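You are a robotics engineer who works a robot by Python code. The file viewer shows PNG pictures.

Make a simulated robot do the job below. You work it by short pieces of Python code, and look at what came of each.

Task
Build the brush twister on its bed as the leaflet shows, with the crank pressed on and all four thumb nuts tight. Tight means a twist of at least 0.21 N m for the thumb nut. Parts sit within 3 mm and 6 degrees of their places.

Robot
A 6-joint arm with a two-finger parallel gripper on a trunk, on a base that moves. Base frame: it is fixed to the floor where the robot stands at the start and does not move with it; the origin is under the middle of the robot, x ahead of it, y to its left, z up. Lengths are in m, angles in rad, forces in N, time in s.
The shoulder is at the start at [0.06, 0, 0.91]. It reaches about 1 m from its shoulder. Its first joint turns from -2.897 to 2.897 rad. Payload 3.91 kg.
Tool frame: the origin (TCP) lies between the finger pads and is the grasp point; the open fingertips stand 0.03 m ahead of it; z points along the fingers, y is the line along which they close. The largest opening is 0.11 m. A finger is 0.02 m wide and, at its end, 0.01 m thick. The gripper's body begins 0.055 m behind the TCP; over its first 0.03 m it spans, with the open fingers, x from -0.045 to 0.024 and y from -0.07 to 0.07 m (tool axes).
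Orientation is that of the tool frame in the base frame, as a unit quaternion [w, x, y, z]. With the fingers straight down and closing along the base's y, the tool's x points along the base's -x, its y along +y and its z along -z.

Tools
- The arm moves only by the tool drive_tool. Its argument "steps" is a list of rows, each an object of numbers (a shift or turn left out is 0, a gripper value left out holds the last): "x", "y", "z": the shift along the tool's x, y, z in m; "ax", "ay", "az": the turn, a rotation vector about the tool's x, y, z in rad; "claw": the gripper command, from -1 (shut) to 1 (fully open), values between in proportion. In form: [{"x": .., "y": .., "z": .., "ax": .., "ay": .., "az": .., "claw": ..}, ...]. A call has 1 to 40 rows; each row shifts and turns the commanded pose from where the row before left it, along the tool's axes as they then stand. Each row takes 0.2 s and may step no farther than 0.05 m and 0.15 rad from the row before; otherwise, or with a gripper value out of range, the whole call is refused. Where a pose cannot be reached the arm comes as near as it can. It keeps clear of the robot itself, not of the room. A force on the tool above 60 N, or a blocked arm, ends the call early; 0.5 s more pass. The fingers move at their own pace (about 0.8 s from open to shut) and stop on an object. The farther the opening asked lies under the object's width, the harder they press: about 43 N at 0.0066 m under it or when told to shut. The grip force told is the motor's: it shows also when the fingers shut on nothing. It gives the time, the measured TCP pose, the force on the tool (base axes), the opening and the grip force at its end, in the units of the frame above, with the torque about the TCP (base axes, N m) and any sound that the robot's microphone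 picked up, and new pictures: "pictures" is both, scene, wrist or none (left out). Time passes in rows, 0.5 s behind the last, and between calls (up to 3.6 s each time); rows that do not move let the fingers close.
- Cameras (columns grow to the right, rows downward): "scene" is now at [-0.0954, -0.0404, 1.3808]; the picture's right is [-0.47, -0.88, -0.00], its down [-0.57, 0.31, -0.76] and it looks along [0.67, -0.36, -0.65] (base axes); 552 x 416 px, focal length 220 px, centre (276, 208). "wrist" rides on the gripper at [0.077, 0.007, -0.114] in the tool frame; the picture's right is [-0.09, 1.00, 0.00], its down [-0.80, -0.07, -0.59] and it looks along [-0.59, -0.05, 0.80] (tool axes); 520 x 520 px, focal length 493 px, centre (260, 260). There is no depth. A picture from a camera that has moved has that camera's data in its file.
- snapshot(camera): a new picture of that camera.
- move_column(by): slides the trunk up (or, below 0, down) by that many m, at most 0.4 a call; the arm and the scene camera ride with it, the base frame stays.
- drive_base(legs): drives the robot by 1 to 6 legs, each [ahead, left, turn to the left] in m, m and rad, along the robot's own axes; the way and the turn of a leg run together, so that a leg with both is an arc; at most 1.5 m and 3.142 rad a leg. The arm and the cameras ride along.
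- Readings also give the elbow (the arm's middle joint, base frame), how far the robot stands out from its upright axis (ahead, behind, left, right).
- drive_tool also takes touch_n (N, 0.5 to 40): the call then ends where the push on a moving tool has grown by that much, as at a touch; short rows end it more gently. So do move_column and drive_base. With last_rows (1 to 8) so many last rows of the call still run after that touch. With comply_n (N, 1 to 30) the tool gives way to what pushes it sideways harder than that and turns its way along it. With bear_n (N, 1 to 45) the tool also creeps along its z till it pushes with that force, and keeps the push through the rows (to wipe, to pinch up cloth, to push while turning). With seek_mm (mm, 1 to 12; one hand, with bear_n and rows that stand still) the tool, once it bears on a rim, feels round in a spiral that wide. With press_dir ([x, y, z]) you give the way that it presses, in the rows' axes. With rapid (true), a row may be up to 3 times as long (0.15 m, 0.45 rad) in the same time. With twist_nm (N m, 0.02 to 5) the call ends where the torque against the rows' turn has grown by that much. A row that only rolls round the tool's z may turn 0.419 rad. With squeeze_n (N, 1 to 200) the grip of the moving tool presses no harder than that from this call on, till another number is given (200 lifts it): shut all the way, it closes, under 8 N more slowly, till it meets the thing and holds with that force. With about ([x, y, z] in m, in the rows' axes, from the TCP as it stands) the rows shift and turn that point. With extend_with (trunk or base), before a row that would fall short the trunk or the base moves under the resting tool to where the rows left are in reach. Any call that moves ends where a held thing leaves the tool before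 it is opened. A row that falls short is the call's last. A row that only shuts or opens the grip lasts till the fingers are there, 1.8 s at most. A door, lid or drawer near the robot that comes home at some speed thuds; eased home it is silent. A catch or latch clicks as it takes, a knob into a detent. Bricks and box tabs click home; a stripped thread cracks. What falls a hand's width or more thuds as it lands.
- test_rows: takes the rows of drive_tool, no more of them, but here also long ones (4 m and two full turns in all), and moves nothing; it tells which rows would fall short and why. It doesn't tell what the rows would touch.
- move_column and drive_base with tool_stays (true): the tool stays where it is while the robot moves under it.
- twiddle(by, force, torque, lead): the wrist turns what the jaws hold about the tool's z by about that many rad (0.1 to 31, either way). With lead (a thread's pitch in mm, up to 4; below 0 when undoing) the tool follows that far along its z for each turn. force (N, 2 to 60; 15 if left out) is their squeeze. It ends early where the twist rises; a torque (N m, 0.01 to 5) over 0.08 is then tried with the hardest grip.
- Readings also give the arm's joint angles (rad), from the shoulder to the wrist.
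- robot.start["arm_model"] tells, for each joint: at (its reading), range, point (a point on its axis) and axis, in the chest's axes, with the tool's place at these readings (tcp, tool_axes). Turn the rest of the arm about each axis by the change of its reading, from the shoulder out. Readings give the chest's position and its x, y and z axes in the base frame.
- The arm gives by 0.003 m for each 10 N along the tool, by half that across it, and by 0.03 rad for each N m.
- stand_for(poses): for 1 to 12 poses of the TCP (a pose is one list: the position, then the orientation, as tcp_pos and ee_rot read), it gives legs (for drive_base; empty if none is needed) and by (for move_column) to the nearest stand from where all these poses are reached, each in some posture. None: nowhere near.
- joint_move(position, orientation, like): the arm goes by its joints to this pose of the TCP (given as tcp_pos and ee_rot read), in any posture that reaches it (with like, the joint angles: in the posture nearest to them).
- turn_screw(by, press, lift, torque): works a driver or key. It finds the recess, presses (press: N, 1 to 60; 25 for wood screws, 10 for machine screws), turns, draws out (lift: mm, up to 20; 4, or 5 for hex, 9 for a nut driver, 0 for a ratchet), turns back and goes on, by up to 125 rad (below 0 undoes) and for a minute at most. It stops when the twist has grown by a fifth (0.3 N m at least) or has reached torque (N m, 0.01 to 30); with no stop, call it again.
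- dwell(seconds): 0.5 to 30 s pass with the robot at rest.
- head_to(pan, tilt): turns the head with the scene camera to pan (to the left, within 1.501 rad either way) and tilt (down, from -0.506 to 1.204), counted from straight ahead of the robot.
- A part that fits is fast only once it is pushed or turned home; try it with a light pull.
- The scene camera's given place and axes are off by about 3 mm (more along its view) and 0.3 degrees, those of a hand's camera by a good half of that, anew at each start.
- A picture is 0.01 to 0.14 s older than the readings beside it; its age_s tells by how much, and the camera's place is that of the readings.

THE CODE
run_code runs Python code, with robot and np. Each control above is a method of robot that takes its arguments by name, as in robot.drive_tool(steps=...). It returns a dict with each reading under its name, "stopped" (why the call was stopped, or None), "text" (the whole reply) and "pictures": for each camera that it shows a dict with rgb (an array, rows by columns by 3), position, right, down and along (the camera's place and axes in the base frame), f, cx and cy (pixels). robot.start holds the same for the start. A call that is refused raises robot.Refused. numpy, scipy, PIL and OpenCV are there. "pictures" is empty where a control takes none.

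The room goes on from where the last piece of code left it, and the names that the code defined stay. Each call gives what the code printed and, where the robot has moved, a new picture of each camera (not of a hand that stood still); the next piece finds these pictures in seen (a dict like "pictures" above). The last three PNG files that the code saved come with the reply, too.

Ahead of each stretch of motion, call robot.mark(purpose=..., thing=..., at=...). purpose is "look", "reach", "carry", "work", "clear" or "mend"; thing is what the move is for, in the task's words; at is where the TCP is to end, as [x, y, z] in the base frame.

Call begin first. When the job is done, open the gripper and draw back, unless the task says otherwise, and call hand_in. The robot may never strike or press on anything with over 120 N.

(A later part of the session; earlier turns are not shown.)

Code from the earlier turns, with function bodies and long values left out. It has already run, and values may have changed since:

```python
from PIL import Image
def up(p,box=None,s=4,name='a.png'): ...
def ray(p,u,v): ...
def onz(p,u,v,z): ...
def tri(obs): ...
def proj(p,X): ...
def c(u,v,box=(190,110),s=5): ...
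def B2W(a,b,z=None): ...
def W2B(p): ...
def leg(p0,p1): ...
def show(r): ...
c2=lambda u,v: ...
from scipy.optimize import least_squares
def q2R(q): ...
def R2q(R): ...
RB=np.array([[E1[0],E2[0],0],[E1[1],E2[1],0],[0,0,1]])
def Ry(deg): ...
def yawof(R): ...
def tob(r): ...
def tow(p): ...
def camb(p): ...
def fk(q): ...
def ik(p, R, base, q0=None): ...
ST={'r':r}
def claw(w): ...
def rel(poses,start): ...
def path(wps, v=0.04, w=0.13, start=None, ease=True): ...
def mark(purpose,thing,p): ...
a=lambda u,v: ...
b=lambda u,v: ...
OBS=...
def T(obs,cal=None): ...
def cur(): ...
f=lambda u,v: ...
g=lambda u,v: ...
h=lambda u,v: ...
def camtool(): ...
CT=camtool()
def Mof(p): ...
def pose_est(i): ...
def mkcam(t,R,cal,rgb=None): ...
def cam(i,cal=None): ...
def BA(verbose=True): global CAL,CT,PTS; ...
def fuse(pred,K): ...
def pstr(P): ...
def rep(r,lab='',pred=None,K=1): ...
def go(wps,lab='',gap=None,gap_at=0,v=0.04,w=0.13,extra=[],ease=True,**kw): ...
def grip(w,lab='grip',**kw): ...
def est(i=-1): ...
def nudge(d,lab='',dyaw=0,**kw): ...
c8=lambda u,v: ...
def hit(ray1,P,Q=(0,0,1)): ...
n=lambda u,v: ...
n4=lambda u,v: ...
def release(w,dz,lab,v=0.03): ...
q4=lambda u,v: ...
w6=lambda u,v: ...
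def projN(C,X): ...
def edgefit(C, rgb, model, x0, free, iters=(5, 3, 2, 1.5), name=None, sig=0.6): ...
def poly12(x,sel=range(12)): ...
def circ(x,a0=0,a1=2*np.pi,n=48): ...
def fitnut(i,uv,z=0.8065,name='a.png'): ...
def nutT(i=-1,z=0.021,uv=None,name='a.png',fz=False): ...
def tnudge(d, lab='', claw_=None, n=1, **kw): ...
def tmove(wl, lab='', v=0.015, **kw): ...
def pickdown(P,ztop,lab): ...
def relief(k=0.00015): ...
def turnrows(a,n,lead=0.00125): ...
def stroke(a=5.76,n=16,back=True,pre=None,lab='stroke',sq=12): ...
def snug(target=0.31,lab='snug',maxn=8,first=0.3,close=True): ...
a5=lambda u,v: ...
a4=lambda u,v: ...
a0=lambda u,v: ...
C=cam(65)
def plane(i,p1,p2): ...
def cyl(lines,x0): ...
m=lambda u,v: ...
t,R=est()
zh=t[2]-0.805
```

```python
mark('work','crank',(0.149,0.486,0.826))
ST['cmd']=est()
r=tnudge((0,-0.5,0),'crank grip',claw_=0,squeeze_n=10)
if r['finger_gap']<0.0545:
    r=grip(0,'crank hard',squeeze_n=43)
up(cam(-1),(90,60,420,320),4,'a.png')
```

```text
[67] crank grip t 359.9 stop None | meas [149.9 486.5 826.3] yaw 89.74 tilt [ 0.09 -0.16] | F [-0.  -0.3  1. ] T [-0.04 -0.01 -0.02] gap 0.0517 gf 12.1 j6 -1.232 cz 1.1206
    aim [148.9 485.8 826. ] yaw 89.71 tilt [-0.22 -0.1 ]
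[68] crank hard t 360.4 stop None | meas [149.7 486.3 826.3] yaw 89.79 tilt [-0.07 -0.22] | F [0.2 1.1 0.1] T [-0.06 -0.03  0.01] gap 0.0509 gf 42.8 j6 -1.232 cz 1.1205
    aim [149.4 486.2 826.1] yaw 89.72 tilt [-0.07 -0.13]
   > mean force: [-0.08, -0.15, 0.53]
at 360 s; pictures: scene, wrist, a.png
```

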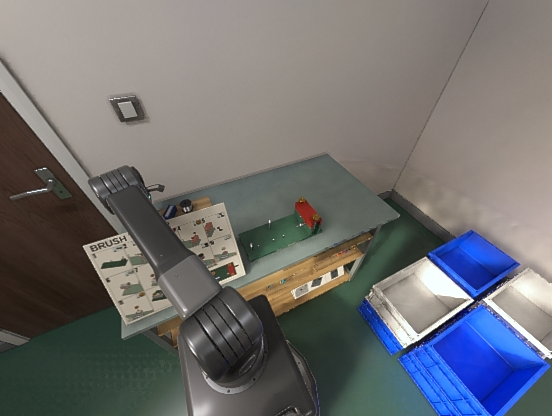

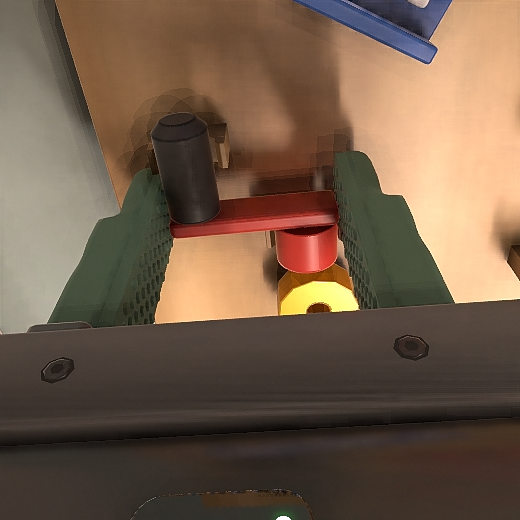

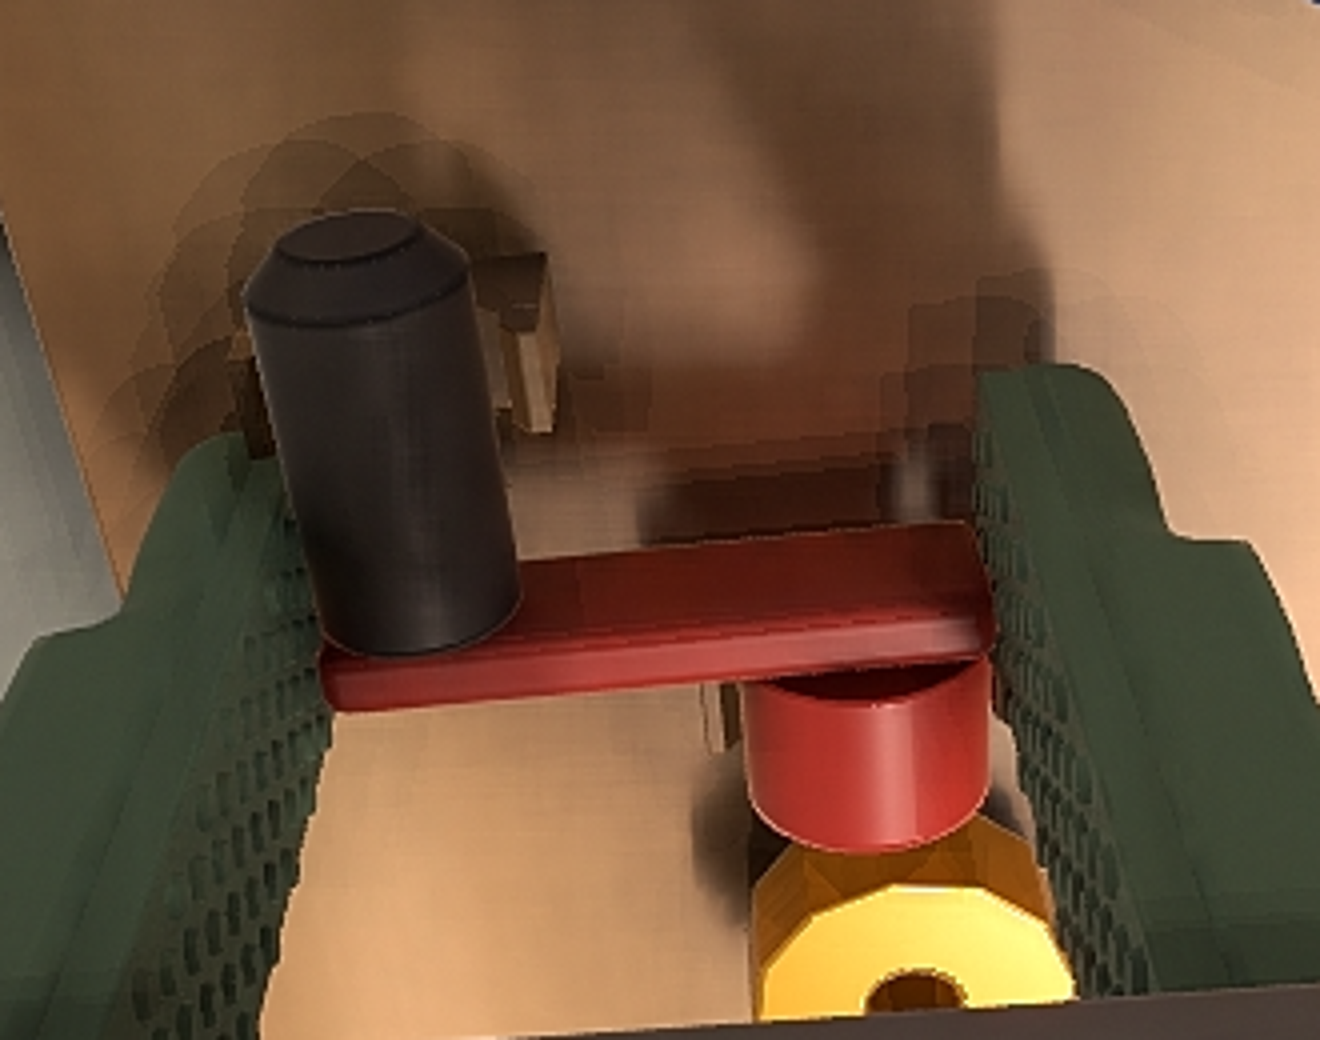

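```python
mark('carry','crank',(0.8426,0.1785,0.8555))
p0=cur()[0]
r=go([((p0[0],p0[1],0.86),90),((0.18,0.475,0.92),90),((0.55,0.37,0.98),90),((0.84,0.22,0.96),90.4),((0.872,0.180,0.91),90.4),((0.872,0.1787,0.885),90.4)],'crank over')
up(cam(-1),(130,60,420,320),4,'a.png')
```

```text
[69] crank over t 366.4 stop None | meas [875.9 180.4 881.3] yaw 90.73 tilt [-0.02  0.37] | F [-0.3 -0.1 -0.4] T [ 0.01 -0.02  0.03] gap 0.0509 gf 42.2 j6 -2.407 cz 1.1199
    aim [872.  178.7 885. ] yaw 90.40 tilt [0. 0.]
at 366 s; pictures: scene, wrist, a.png
```

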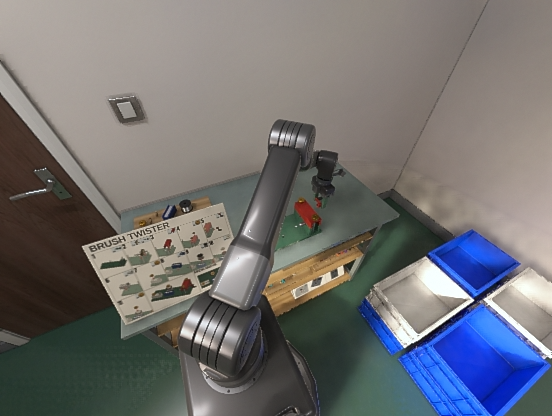

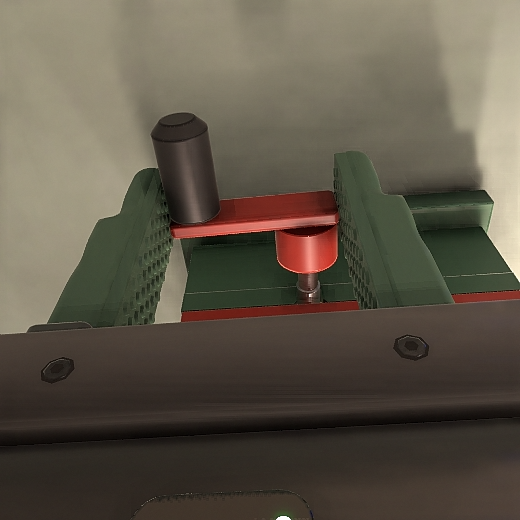

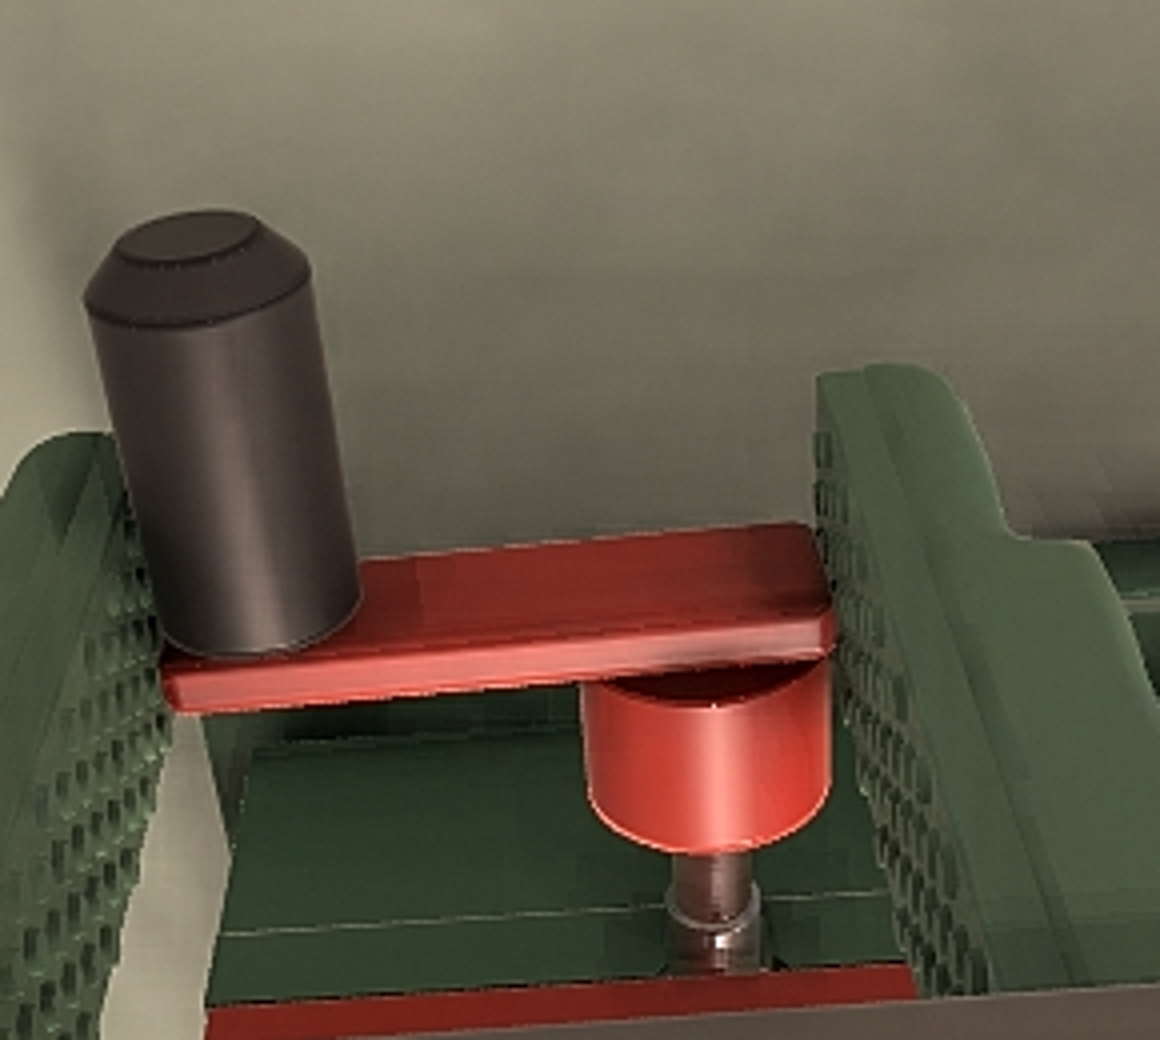

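```python
m=lambda u,v:(130+u/4,60+v/4)
C=cam(69)
def onx(C,u,v,X):
    o,d=ray(C,u,v);return o+d*(X-o[0])/d[0]
print('shoulder',onx(C,*m(714,897),0.8211)*1000)
print('slot line',[onx(C,*m(*uv),0.8153)*1000 for uv in[(222,935),(880,893)]],'cover edge',[onx(C,*m(*uv),0.8153)*1000 for uv in[(208,1006),(910,963)]])
print('wall foot',onx(C,*m(255,745),0.8149)*1000)
zh=0.0212
H=[onz(CT,*m(*uv),zh)*1000 for uv in [(581,690),(831,670),(589,795),(829,780)]];print(np.round(H,1))
Hd=[onz(CT,*m(*uv),zh)*1000 for uv in [(84,297),(163,625),(310,268),(360,598)]];print(np.round(Hd,1))
Pl=[onz(CT,*m(*uv),zh-0.007)*1000 for uv in [(185,713),(820,655)]];print(np.round(Pl,2))
Pl=[onz(CT,*m(*uv),zh+0.007)*1000 for uv in [(360,562),(795,521)]];print(np.round(Pl,2))
print('hub top rim',onz(CT,*m(715,853),zh-0.01)*1000)
```

```text
shoulder [821.1    162.2094 836.4809]
slot line [array([815.3   , 215.163 , 830.7067]), array([815.3   , 144.0729, 830.5786])] cover edge [array([815.3   , 215.3033, 842.0124]), array([815.3   , 142.7389, 842.0004])]
wall foot [814.9    215.4034 794.2195]
[[-12.4   6.1  21.2]
 [-12.3  26.3  21.2]
 [-23.    6.   21.2]
 [-23.3  26.1  21.2]]
[[ 24.1 -26.7  21.2]
 [ -3.2 -26.4  21.2]
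 [ 24.7 -10.4  21.2]
 [ -2.2 -10.6  21.2]]
[[ -7.09 -24.48  14.2 ]
 [ -6.34  24.51  14.2 ]]
[[ -2.87 -11.1   28.2 ]
 [ -2.38  24.27  28.2 ]]
hub top rim [-22.2964  15.7836  11.2   ]
at 366 s; pictures: none, as the robot has not moved
```

```python
r=go([((0.869,0.1785,0.862),90.0),((0.864,0.1783,0.8562),90.0)],'crank line',v=0.008)
up(cam(-1),(220,180,400,320),7,'a.png')
```

```text
[70] crank line t 368.8 stop None | meas [862.6 179.5 855.3] yaw 89.74 tilt [ 0.11 -0.2 ] | F [-0.1  0.2  0.1] T [ 0.01 -0.01 -0.03] gap 0.0509 gf 42.3 j6 -2.372 cz 1.12
    aim [864.  178.3 856.2] yaw 90.00 tilt [0. 0.]
at 369 s; pictures: scene, wrist, a.png
```

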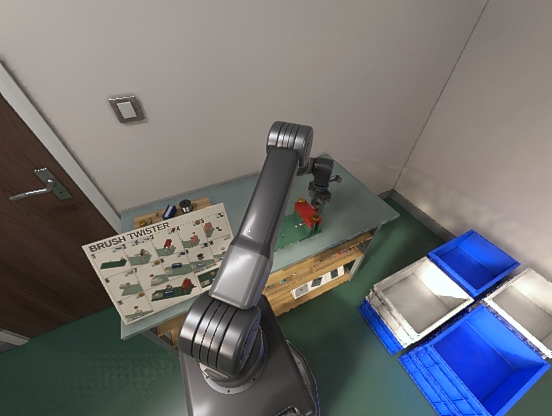

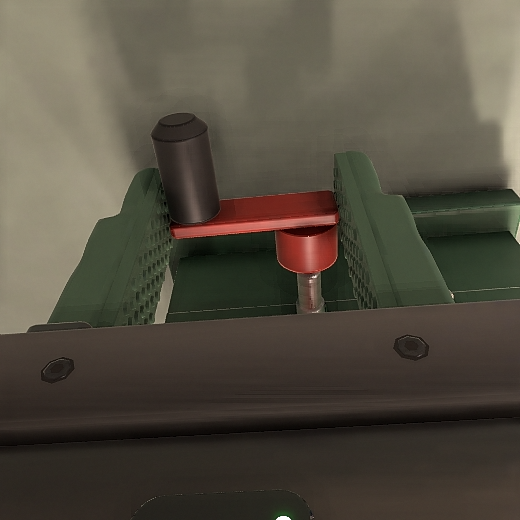

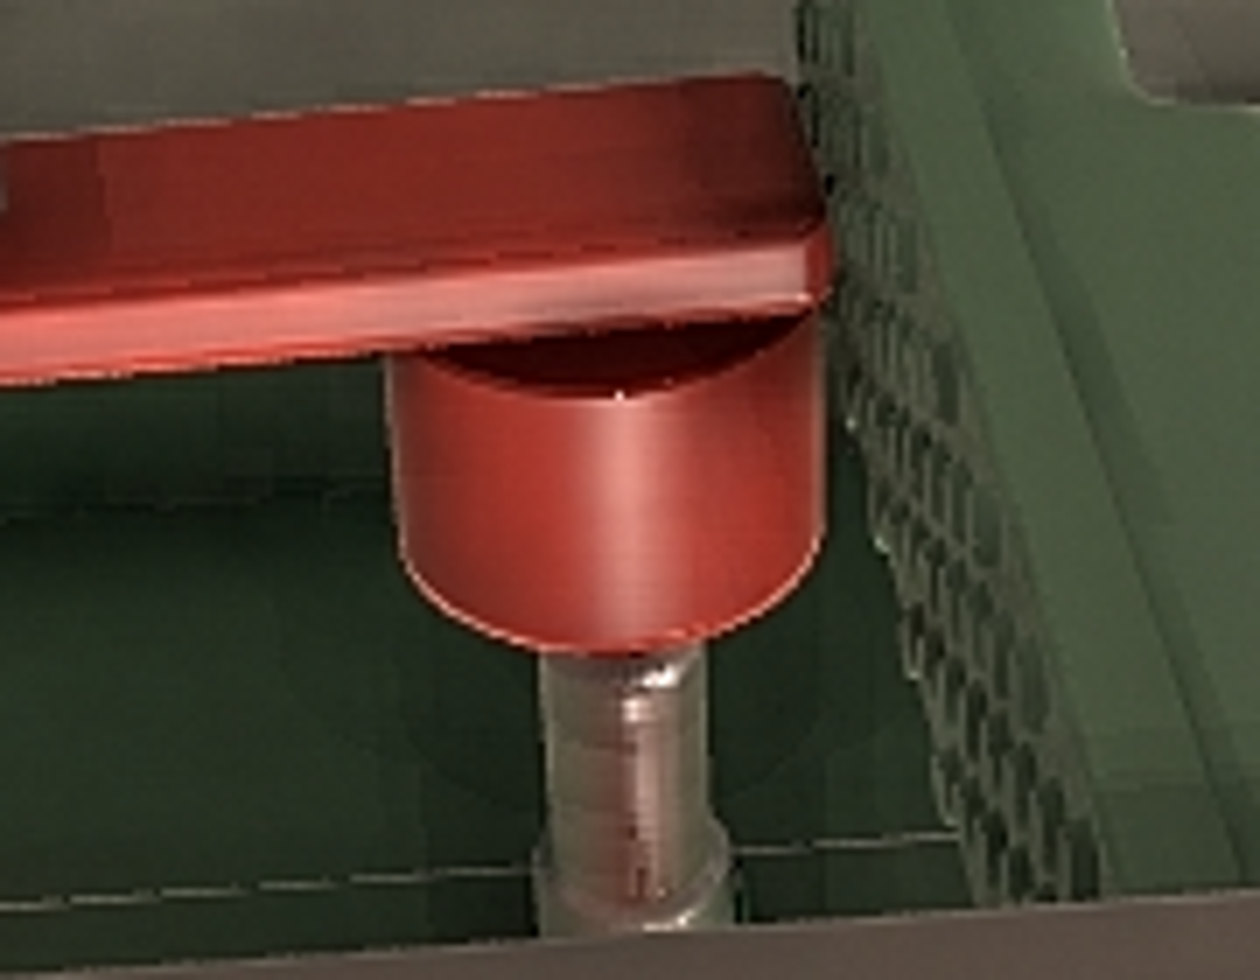

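```python
m=lambda u,v:(220+u/7,180+v/7)
S_=[onz(CT,*m(*uv),0.0212)*1000 for uv in [(540,670),(703,660),(552,850),(716,840)]];print(np.round(S_,2))
H=[onz(CT,*m(*uv),0.0212)*1000 for uv in [(398,520),(825,500)]];print(np.round(H,2))
print('slot line',[onx(cam(70),*m(*uv),0.8153)*1000 for uv in[(0,908),(950,835)]])
dy=np.mean([s[1] for s in S_])-np.mean([h_[1] for h_ in H]);print(dy)
mark('work','crank',(0.8426,0.1785,0.8555))
r=tmove([(-1,dy*0.8,-0.3),(-14,dy*0.8,-0.3)],'crank touch',v=0.0015,touch_n=5)
up(cam(-1),(220,180,400,320),7,'a.png')
```

```text
[[-30.85  12.34  21.2 ]
 [-30.98  20.37  21.2 ]
 [-42.67  12.42  21.2 ]
 [-42.78  20.83  21.2 ]]
[[-21.11   5.99  21.2 ]
 [-21.83  26.34  21.2 ]]
slot line [array([815.3   , 196.8628, 830.0577]), array([815.3   , 146.203 , 829.7448])]
0.3263629859081192
[71] crank touch t 371.0 stop None | meas [849.1 177.8 856.5] yaw 89.76 tilt [ 0.05 -0.19] | F [-1.4 -0.2 -1.3] T [-0.04  0.01  0.02] gap 0.0509 gf 42.3 j6 -2.36 cz 1.12
    aim [849.3 178.7 856. ] yaw 89.87 tilt [ 0.06 -0.1 ]
at 371 s; pictures: scene, wrist, a.png
```

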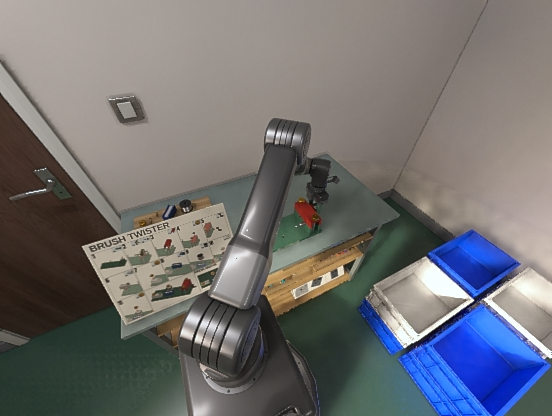

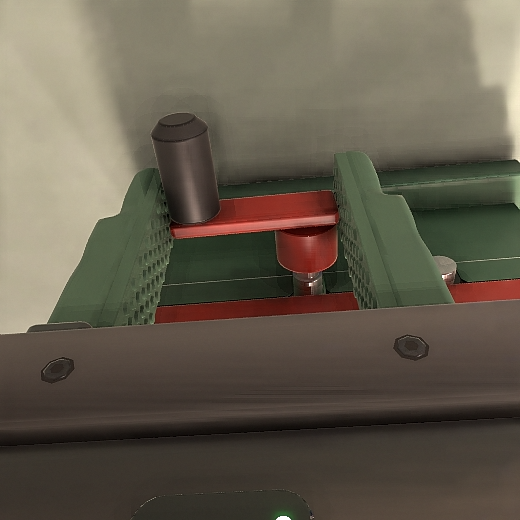

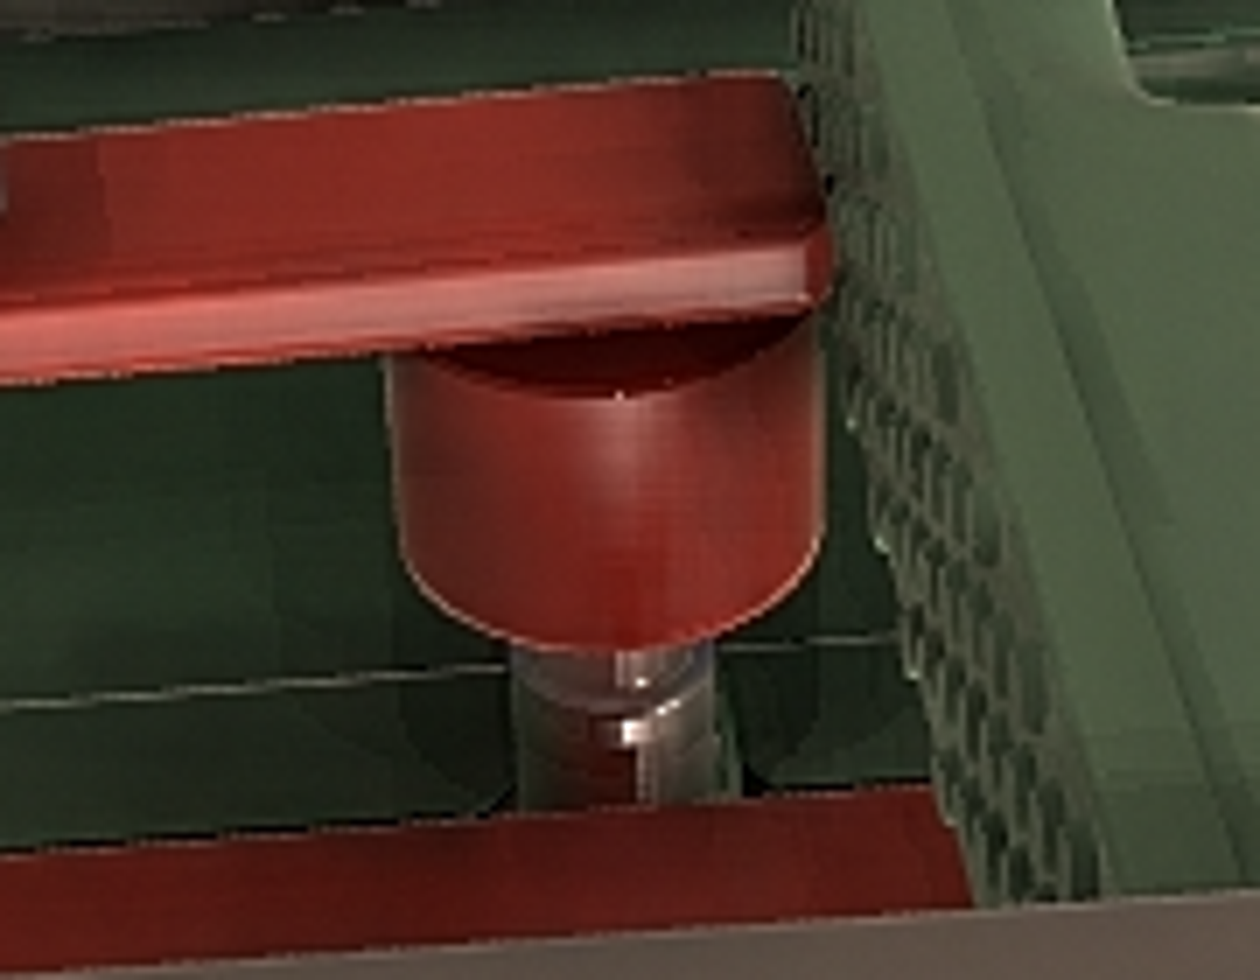

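```python
r=tmove([(-10,0,0.2)],'crank press1',v=0.001,touch_n=12)
up(cam(-1),(220,180,400,320),7,'a.png')
```

```text
[72] crank press1 t 373.5 stop None | meas [842.3 177.5 856.9] yaw 90.13 tilt [ 0.07 -0.49] | F [ 8.3  0.5 -0.4] T [ 0.   -0.18  0.11] gap 0.0509 gf 42.8 j6 -2.351 cz 1.119
    aim [839.2 178.3 856. ] yaw 89.82 tilt [ 0.06 -0.15]
   > heard: snap
at 374 s; pictures: scene, wrist, a.png
```

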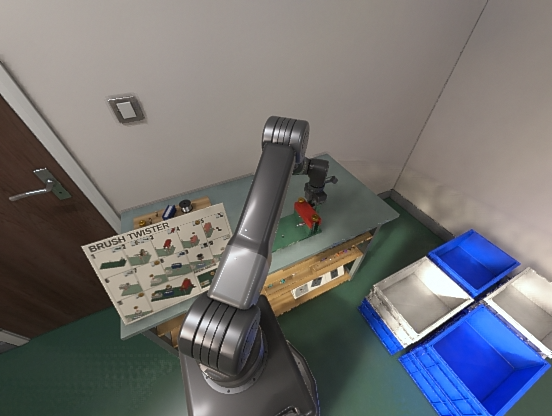

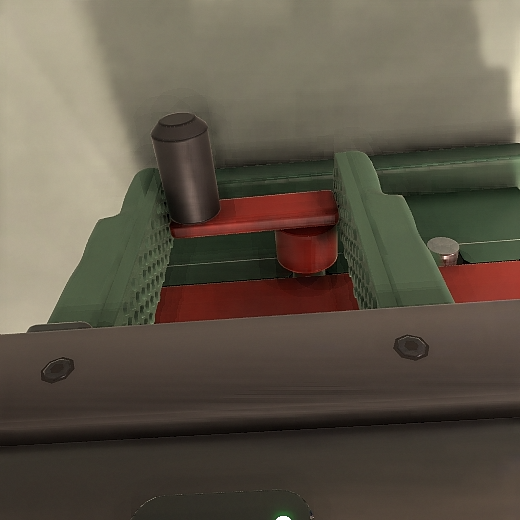

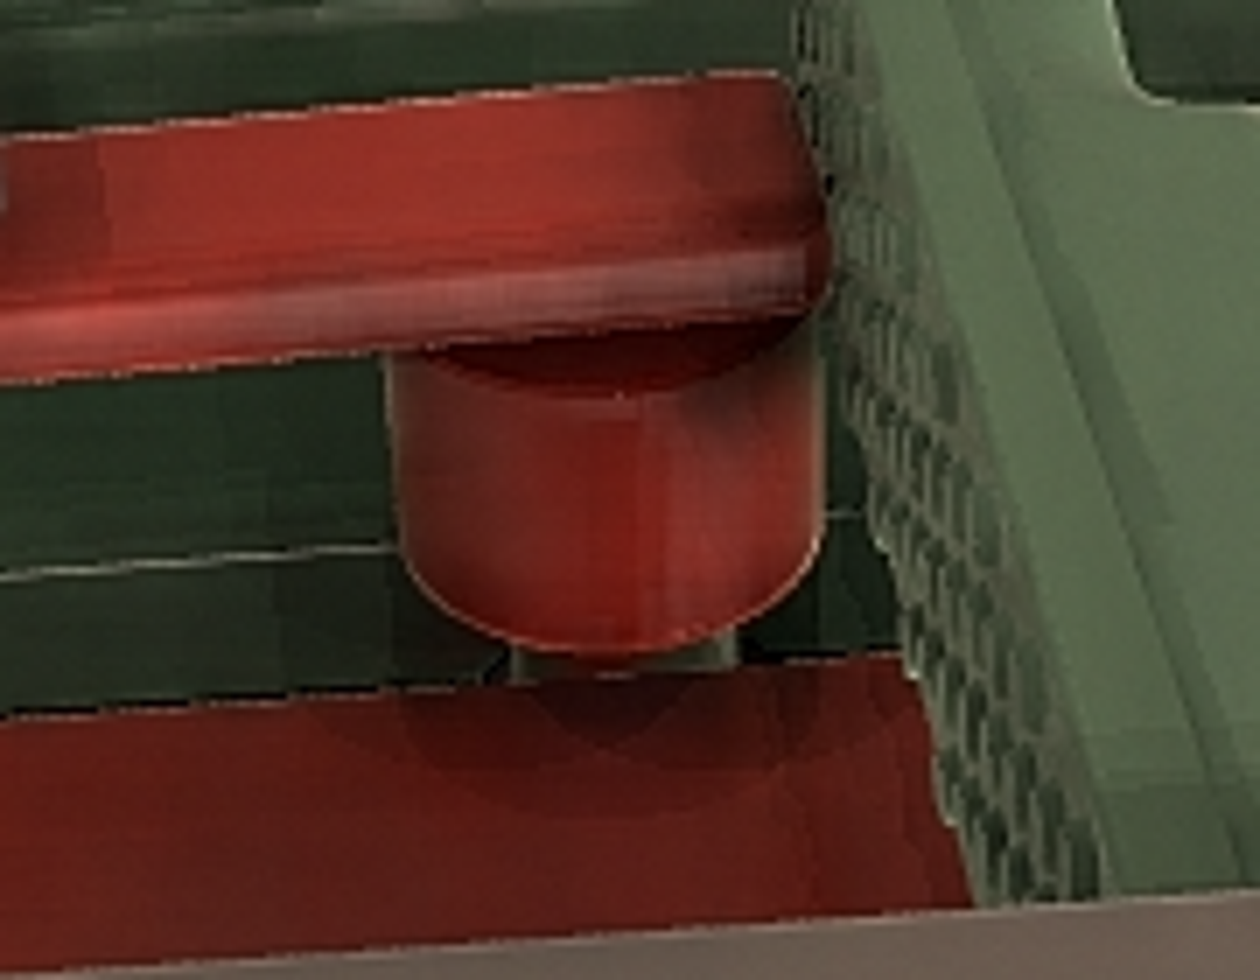

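```python
r=tmove([(3,0,0)],'crank unload',v=0.0015)
r=tmove([(4.5,0,0)],'crank pull',v=0.001,touch_n=5)
up(cam(-1),(220,180,400,320),7,'a.png')
```

```text
[73] crank unload t 374.3 stop None | meas [842.4 177.9 856.2] yaw 90.06 tilt [ 0.03 -0.23] | F [ 2.5 -1.2 -1. ] T [-0.04 -0.04  0.12] gap 0.0509 gf 42.1 j6 -2.354 cz 1.119
    aim [843.8 177.9 856.5] yaw 89.97 tilt [ 0.06 -0.32]
[74] crank pull t 376.1 stop stopped in row 5: the force on the tool changed by as much as was asked; the commanded pose now lies on the row's line, as far along as the tool got | meas [843.7 178.3 856.9] yaw 89.80 tilt [ 0.02 -0.09] | F [-0.5 -0.9 -1.1] T [ 0.02  0.03 -0.04] gap 0.0509 gf 42.1 j6 -2.354 cz 1.1189
   > heard: pop
   > stopped in row 5: the force on the tool changed by as much as was asked; the commanded pose now lies on the row's line, as far along as the tool got
at 376 s; pictures: scene, wrist, a.png
```

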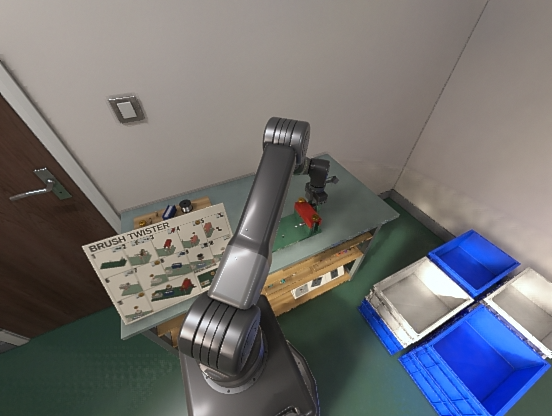

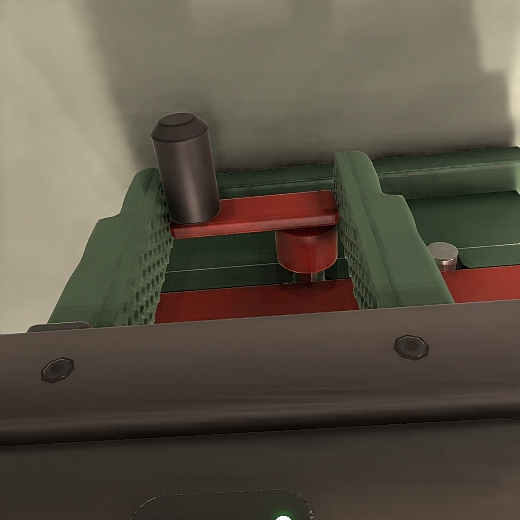

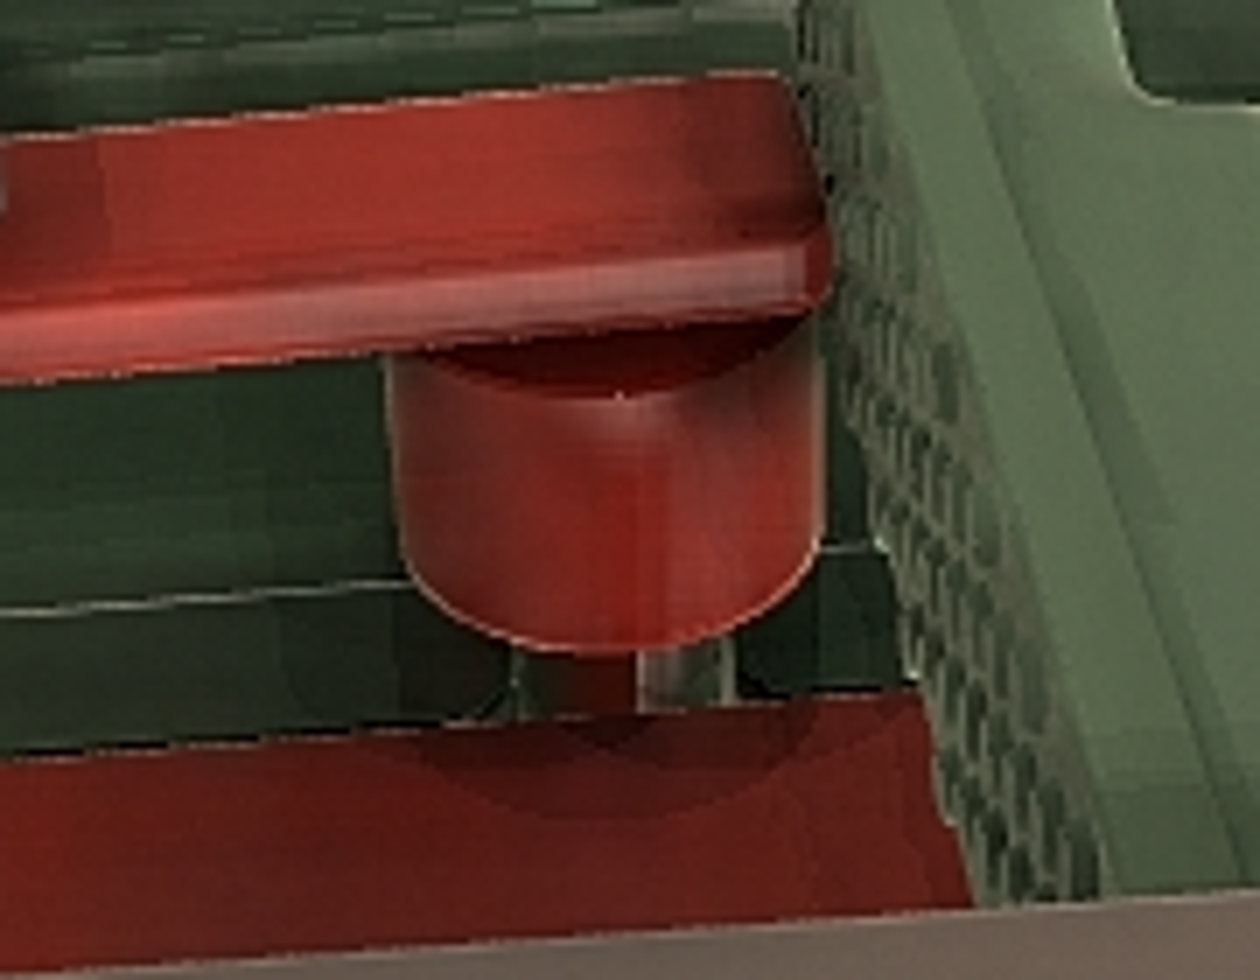

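```python
mark('mend','crank',(0.8423,0.178,0.8565))
r=tmove([(-6,0,0)],'crank press2',v=0.001,touch_n=25)
r=tmove([(-3.5,0,0)],'crank press3',v=0.001,touch_n=14)
up(cam(-1),(220,180,400,320),7,'a.png')
```

```text
[75] crank press2 t 377.7 stop None | meas [840.2 177.9 857.4] yaw 90.06 tilt [ 0.15 -0.62] | F [10.2 -1.  -0.8] T [-0.01 -0.17  0.17] gap 0.0509 gf 41.9 j6 -2.347 cz 1.1192
    aim [837.7 178.3 856.9] yaw 89.80 tilt [ 0.02 -0.09]
[76] crank press3 t 378.8 stop None | meas [839.8 178.4 858.8] yaw 90.34 tilt [ 0.3  -1.21] | F [18.2  0.  -2.1] T [ 0.01 -0.42  0.33] gap 0.0509 gf 42.2 j6 -2.346 cz 1.1183
    aim [835.4 178.1 857.1] yaw 89.93 tilt [ 0.08 -0.35]
at 379 s; pictures: scene, wrist, a.png
```

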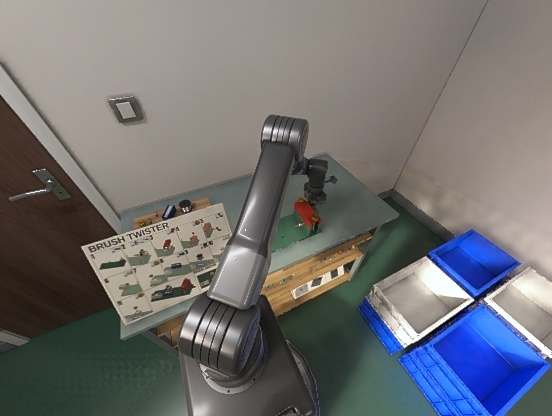

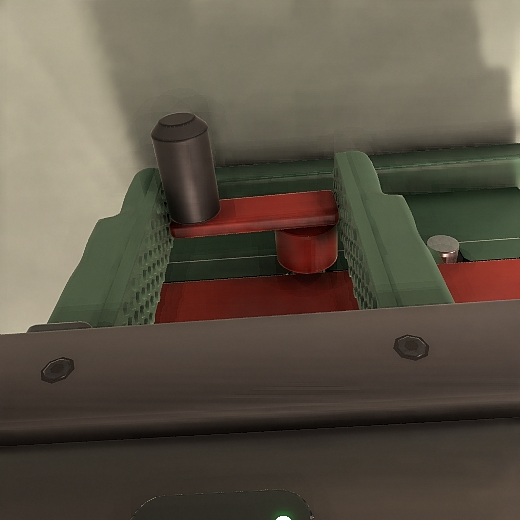

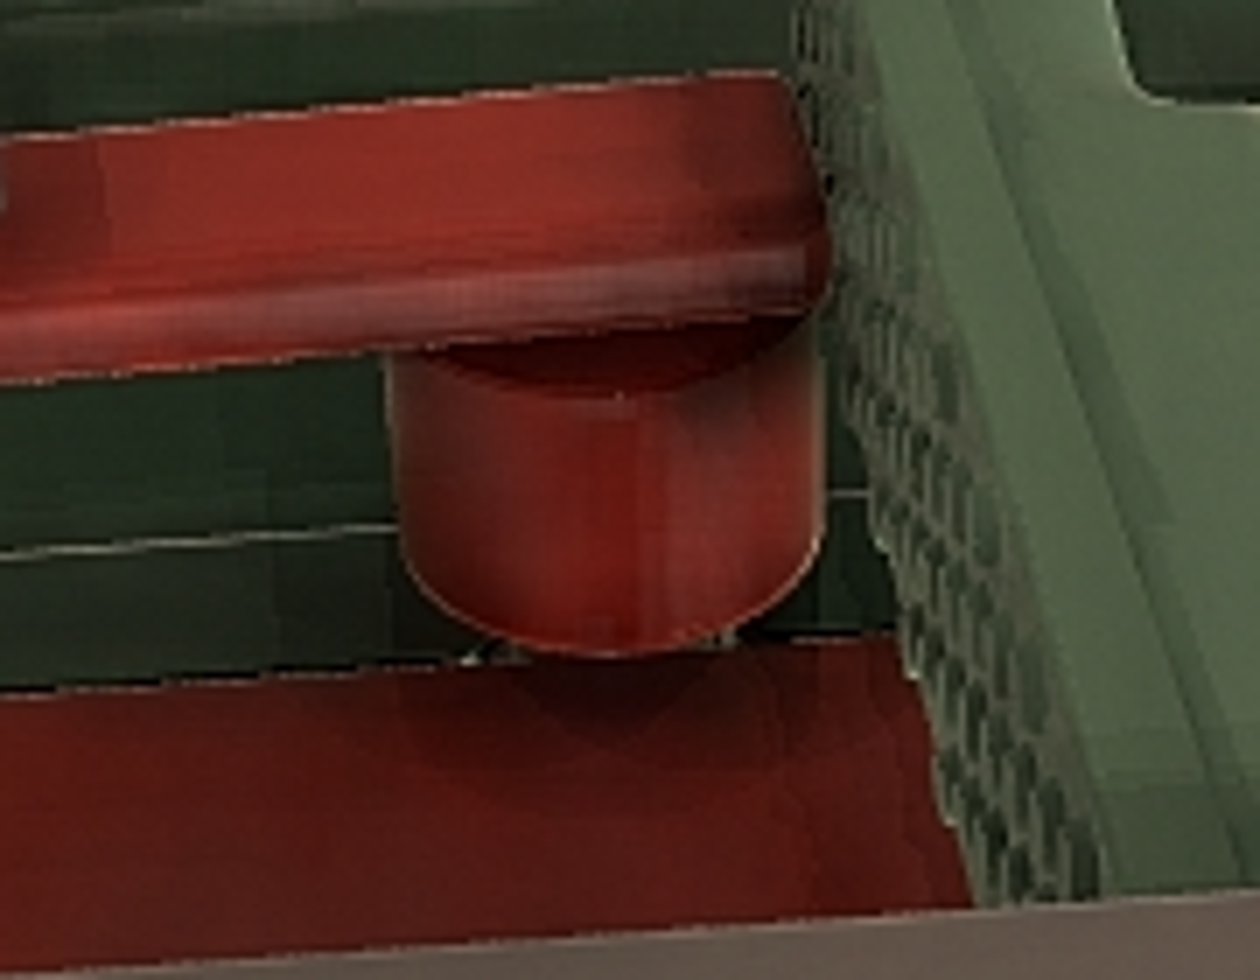

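```python
ims=[]
for i in (71,72,73,74,75,76):
    im=cam(i)['rgb'].astype(float); im=np.clip(255*(im/255)**0.6,0,255).astype(np.uint8)
    ims.append(np.array(Image.fromarray(im).crop((265,220,355,310)).resize((540,540),Image.BICUBIC)))
    col=cam(i)['rgb'][255:320,250].astype(int);red=(col[:,0]-col[:,1])>25
    v=255+np.argmax(red);print(i,v,onz(CT,250.5,v,0.0212-0.0055)*1000)
Image.fromarray(np.vstack([np.hstack(ims[:3]),np.hstack(ims[3:])])).save('a.png')
```

```text
71 300 [-35.6285  -4.2963  15.7   ]
72 281 [-27.2956  -3.4468  15.7   ]
73 281 [-27.2956  -3.4468  15.7   ]
74 287 [-29.874   -3.7097  15.7   ]
75 280 [-26.8705  -3.4035  15.7   ]
76 278 [-26.0243  -3.3172  15.7   ]
at 379 s; pictures: a.png
```

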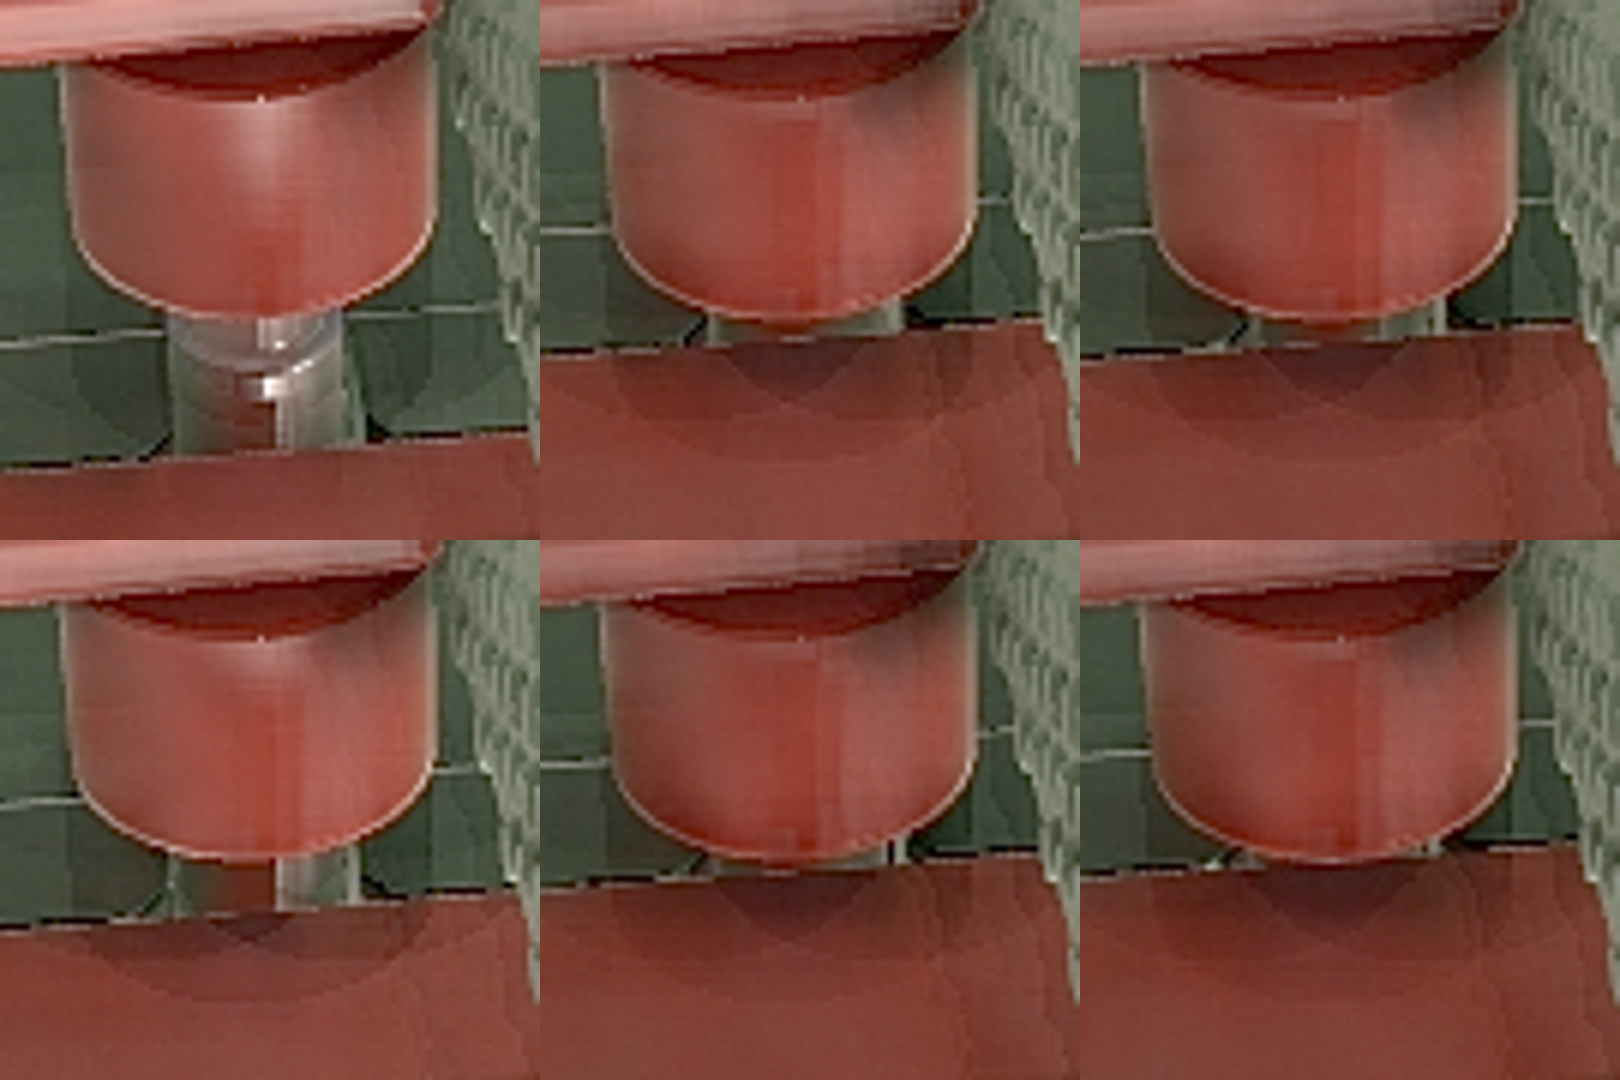

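```python
def edge(i=-1):
    col=cam(i)['rgb'][255:322,250].astype(float);d=col[:,0]-col[:,1];k=np.argmax(d>25)
    return 255+k
r=tmove([(6,0,0)],'unload',v=0.002);print(edge())
for k in range(6):
    s=cur();r=robot.drive_tool(steps=[dict(x=0.0008),dict(),dict()],pictures='wrist');rep(r,'pull')
    F=RB.T@np.array(r.get('mean force',r['force']));print('   meanF',F,'edge',edge())
    if F[0]<-2.3 or 'heard' in r['text']: break
```

```text
[77] unload t 379.6 stop None | meas [840.9 178.2 856.8] yaw 90.10 tilt [ 0.08 -0.45] | F [4.5 0.2 0.6] T [-0.04 -0.06  0.1 ] gap 0.0509 gf 42.6 j6 -2.349 cz 1.1192
    aim [843.6 178.3 858. ] yaw 90.14 tilt [ 0.19 -0.78]
280
[78] pull t 380.3 stop None | meas [841.1 178.2 856.7] yaw 89.92 tilt [ 0.03 -0.19] | F [1.9 1.1 0.2] T [ 0.01 -0.04  0.01] gap 0.0509 gf 42.0 j6 -2.351 cz 1.1192
   > mean force: [2.3, -1.94, -0.13]
   meanF [ 3.0048  0.1569 -0.13  ] edge 281
[79] pull t 381.0 stop None | meas [841.4 177.9 857.7] yaw 89.83 tilt [-0.07 -0.05] | F [-0.7 -0.7 -0.9] T [0.04 0.02 0.02] gap 0.0509 gf 42.6 j6 -2.353 cz 1.1191
   > mean force: [0.05, 0.47, -0.9]
   meanF [-0.2849  0.3772 -0.9   ] edge 280
[80] pull t 381.7 stop None | meas [842.  177.7 857.3] yaw 89.83 tilt [-0.06 -0.06] | F [ 0.4 -0.2 -1. ] T [-0.04 -0.01  0.01] gap 0.0509 gf 42.2 j6 -2.353 cz 1.1191
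   > mean force: [0.02, -0.11, -1.25]
   meanF [ 0.0898 -0.0666 -1.25  ] edge 282
[81] pull t 382.4 stop None | meas [843.2 177.4 856. ] yaw 89.81 tilt [ 0.01 -0.09] | F [ 0.1  0.1 -1.2] T [-0.01  0.02  0.01] gap 0.0509 gf 42.6 j6 -2.354 cz 1.1192
   > mean force: [0.41, -0.3, -0.44]
   meanF [ 0.5043  0.0614 -0.44  ] edge 287
[82] pull t 383.1 stop None | meas [843.7 177.4 855.8] yaw 89.81 tilt [ 0.01 -0.09] | F [ 0.1 -0.4  0.1] T [-0.01 -0.01  0.03] gap 0.0509 gf 42.6 j6 -2.354 cz 1.1191
   > mean force: [0.22, -0.14, 0.23]
   meanF [0.2563 0.0483 0.23  ] edge 288
[83] pull t 384.0 stop None | meas [844.7 177.  856. ] yaw 89.80 tilt [-0.04 -0.04] | F [ 0.1  0.1 -0.8] T [-0.   -0.03 -0.03] gap 0.0509 gf 42.6 j6 -2.356 cz 1.1191
   > mean force: [-0.4, 0.08, -0.5]
   meanF [-0.3466 -0.2151 -0.5   ] edge 291
at 384 s; pictures: scene, wrist
```

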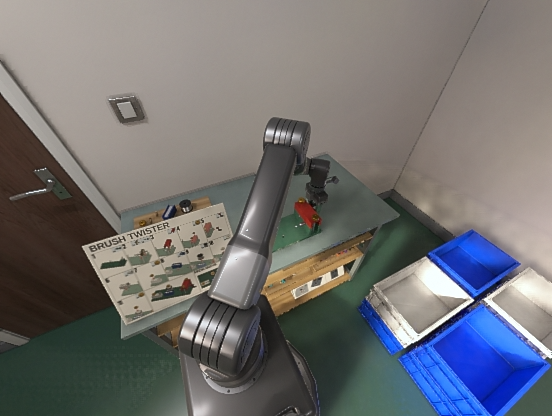

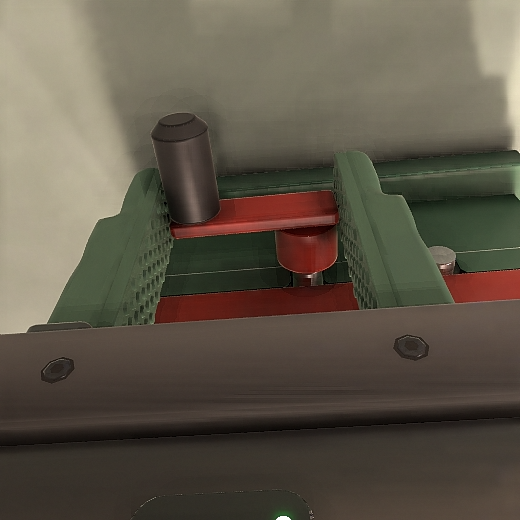

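```python
r=tmove([(6,-0.6,-0.3)],'back',v=0.003)
r=tmove([(-8,0,0)],'in',v=0.002)
r=tmove([(-4.5,0,0)],'crank press4',v=0.001,touch_n=12);print(edge())
up(cam(-1),(220,180,400,320),7,'a.png')
```

```text
[84] back t 385.0 stop None | meas [852.1 178.2 856.4] yaw 89.84 tilt [-0.02 -0.08] | F [-1.1 -0.2 -0.5] T [-0.02  0.04  0.02] gap 0.0509 gf 42.0 j6 -2.363 cz 1.1192
    aim [850.7 177.6 856.3] yaw 89.80 tilt [-0.04 -0.04]
[85] in t 386.2 stop None | meas [842.7 178.  856.2] yaw 89.95 tilt [-0.01 -0.03] | F [-1.1 -0.  -0.7] T [-0.02  0.01  0.12] gap 0.0509 gf 42.3 j6 -2.354 cz 1.1191
    aim [843.4 177.9 856.3] yaw 89.82 tilt [-0.03 -0.06]
   > heard: snap
[86] crank press4 t 387.4 stop None | meas [841.5 178.1 856.6] yaw 90.14 tilt [ 0.03 -0.37] | F [ 7.4 -1.9 -0.1] T [-0.01 -0.06  0.25] gap 0.0509 gf 42.8 j6 -2.353 cz 1.1192
    aim [838.6 178.  856.3] yaw 89.88 tilt [-0.02 -0.05]
281
at 387 s; pictures: scene, wrist, a.png
```

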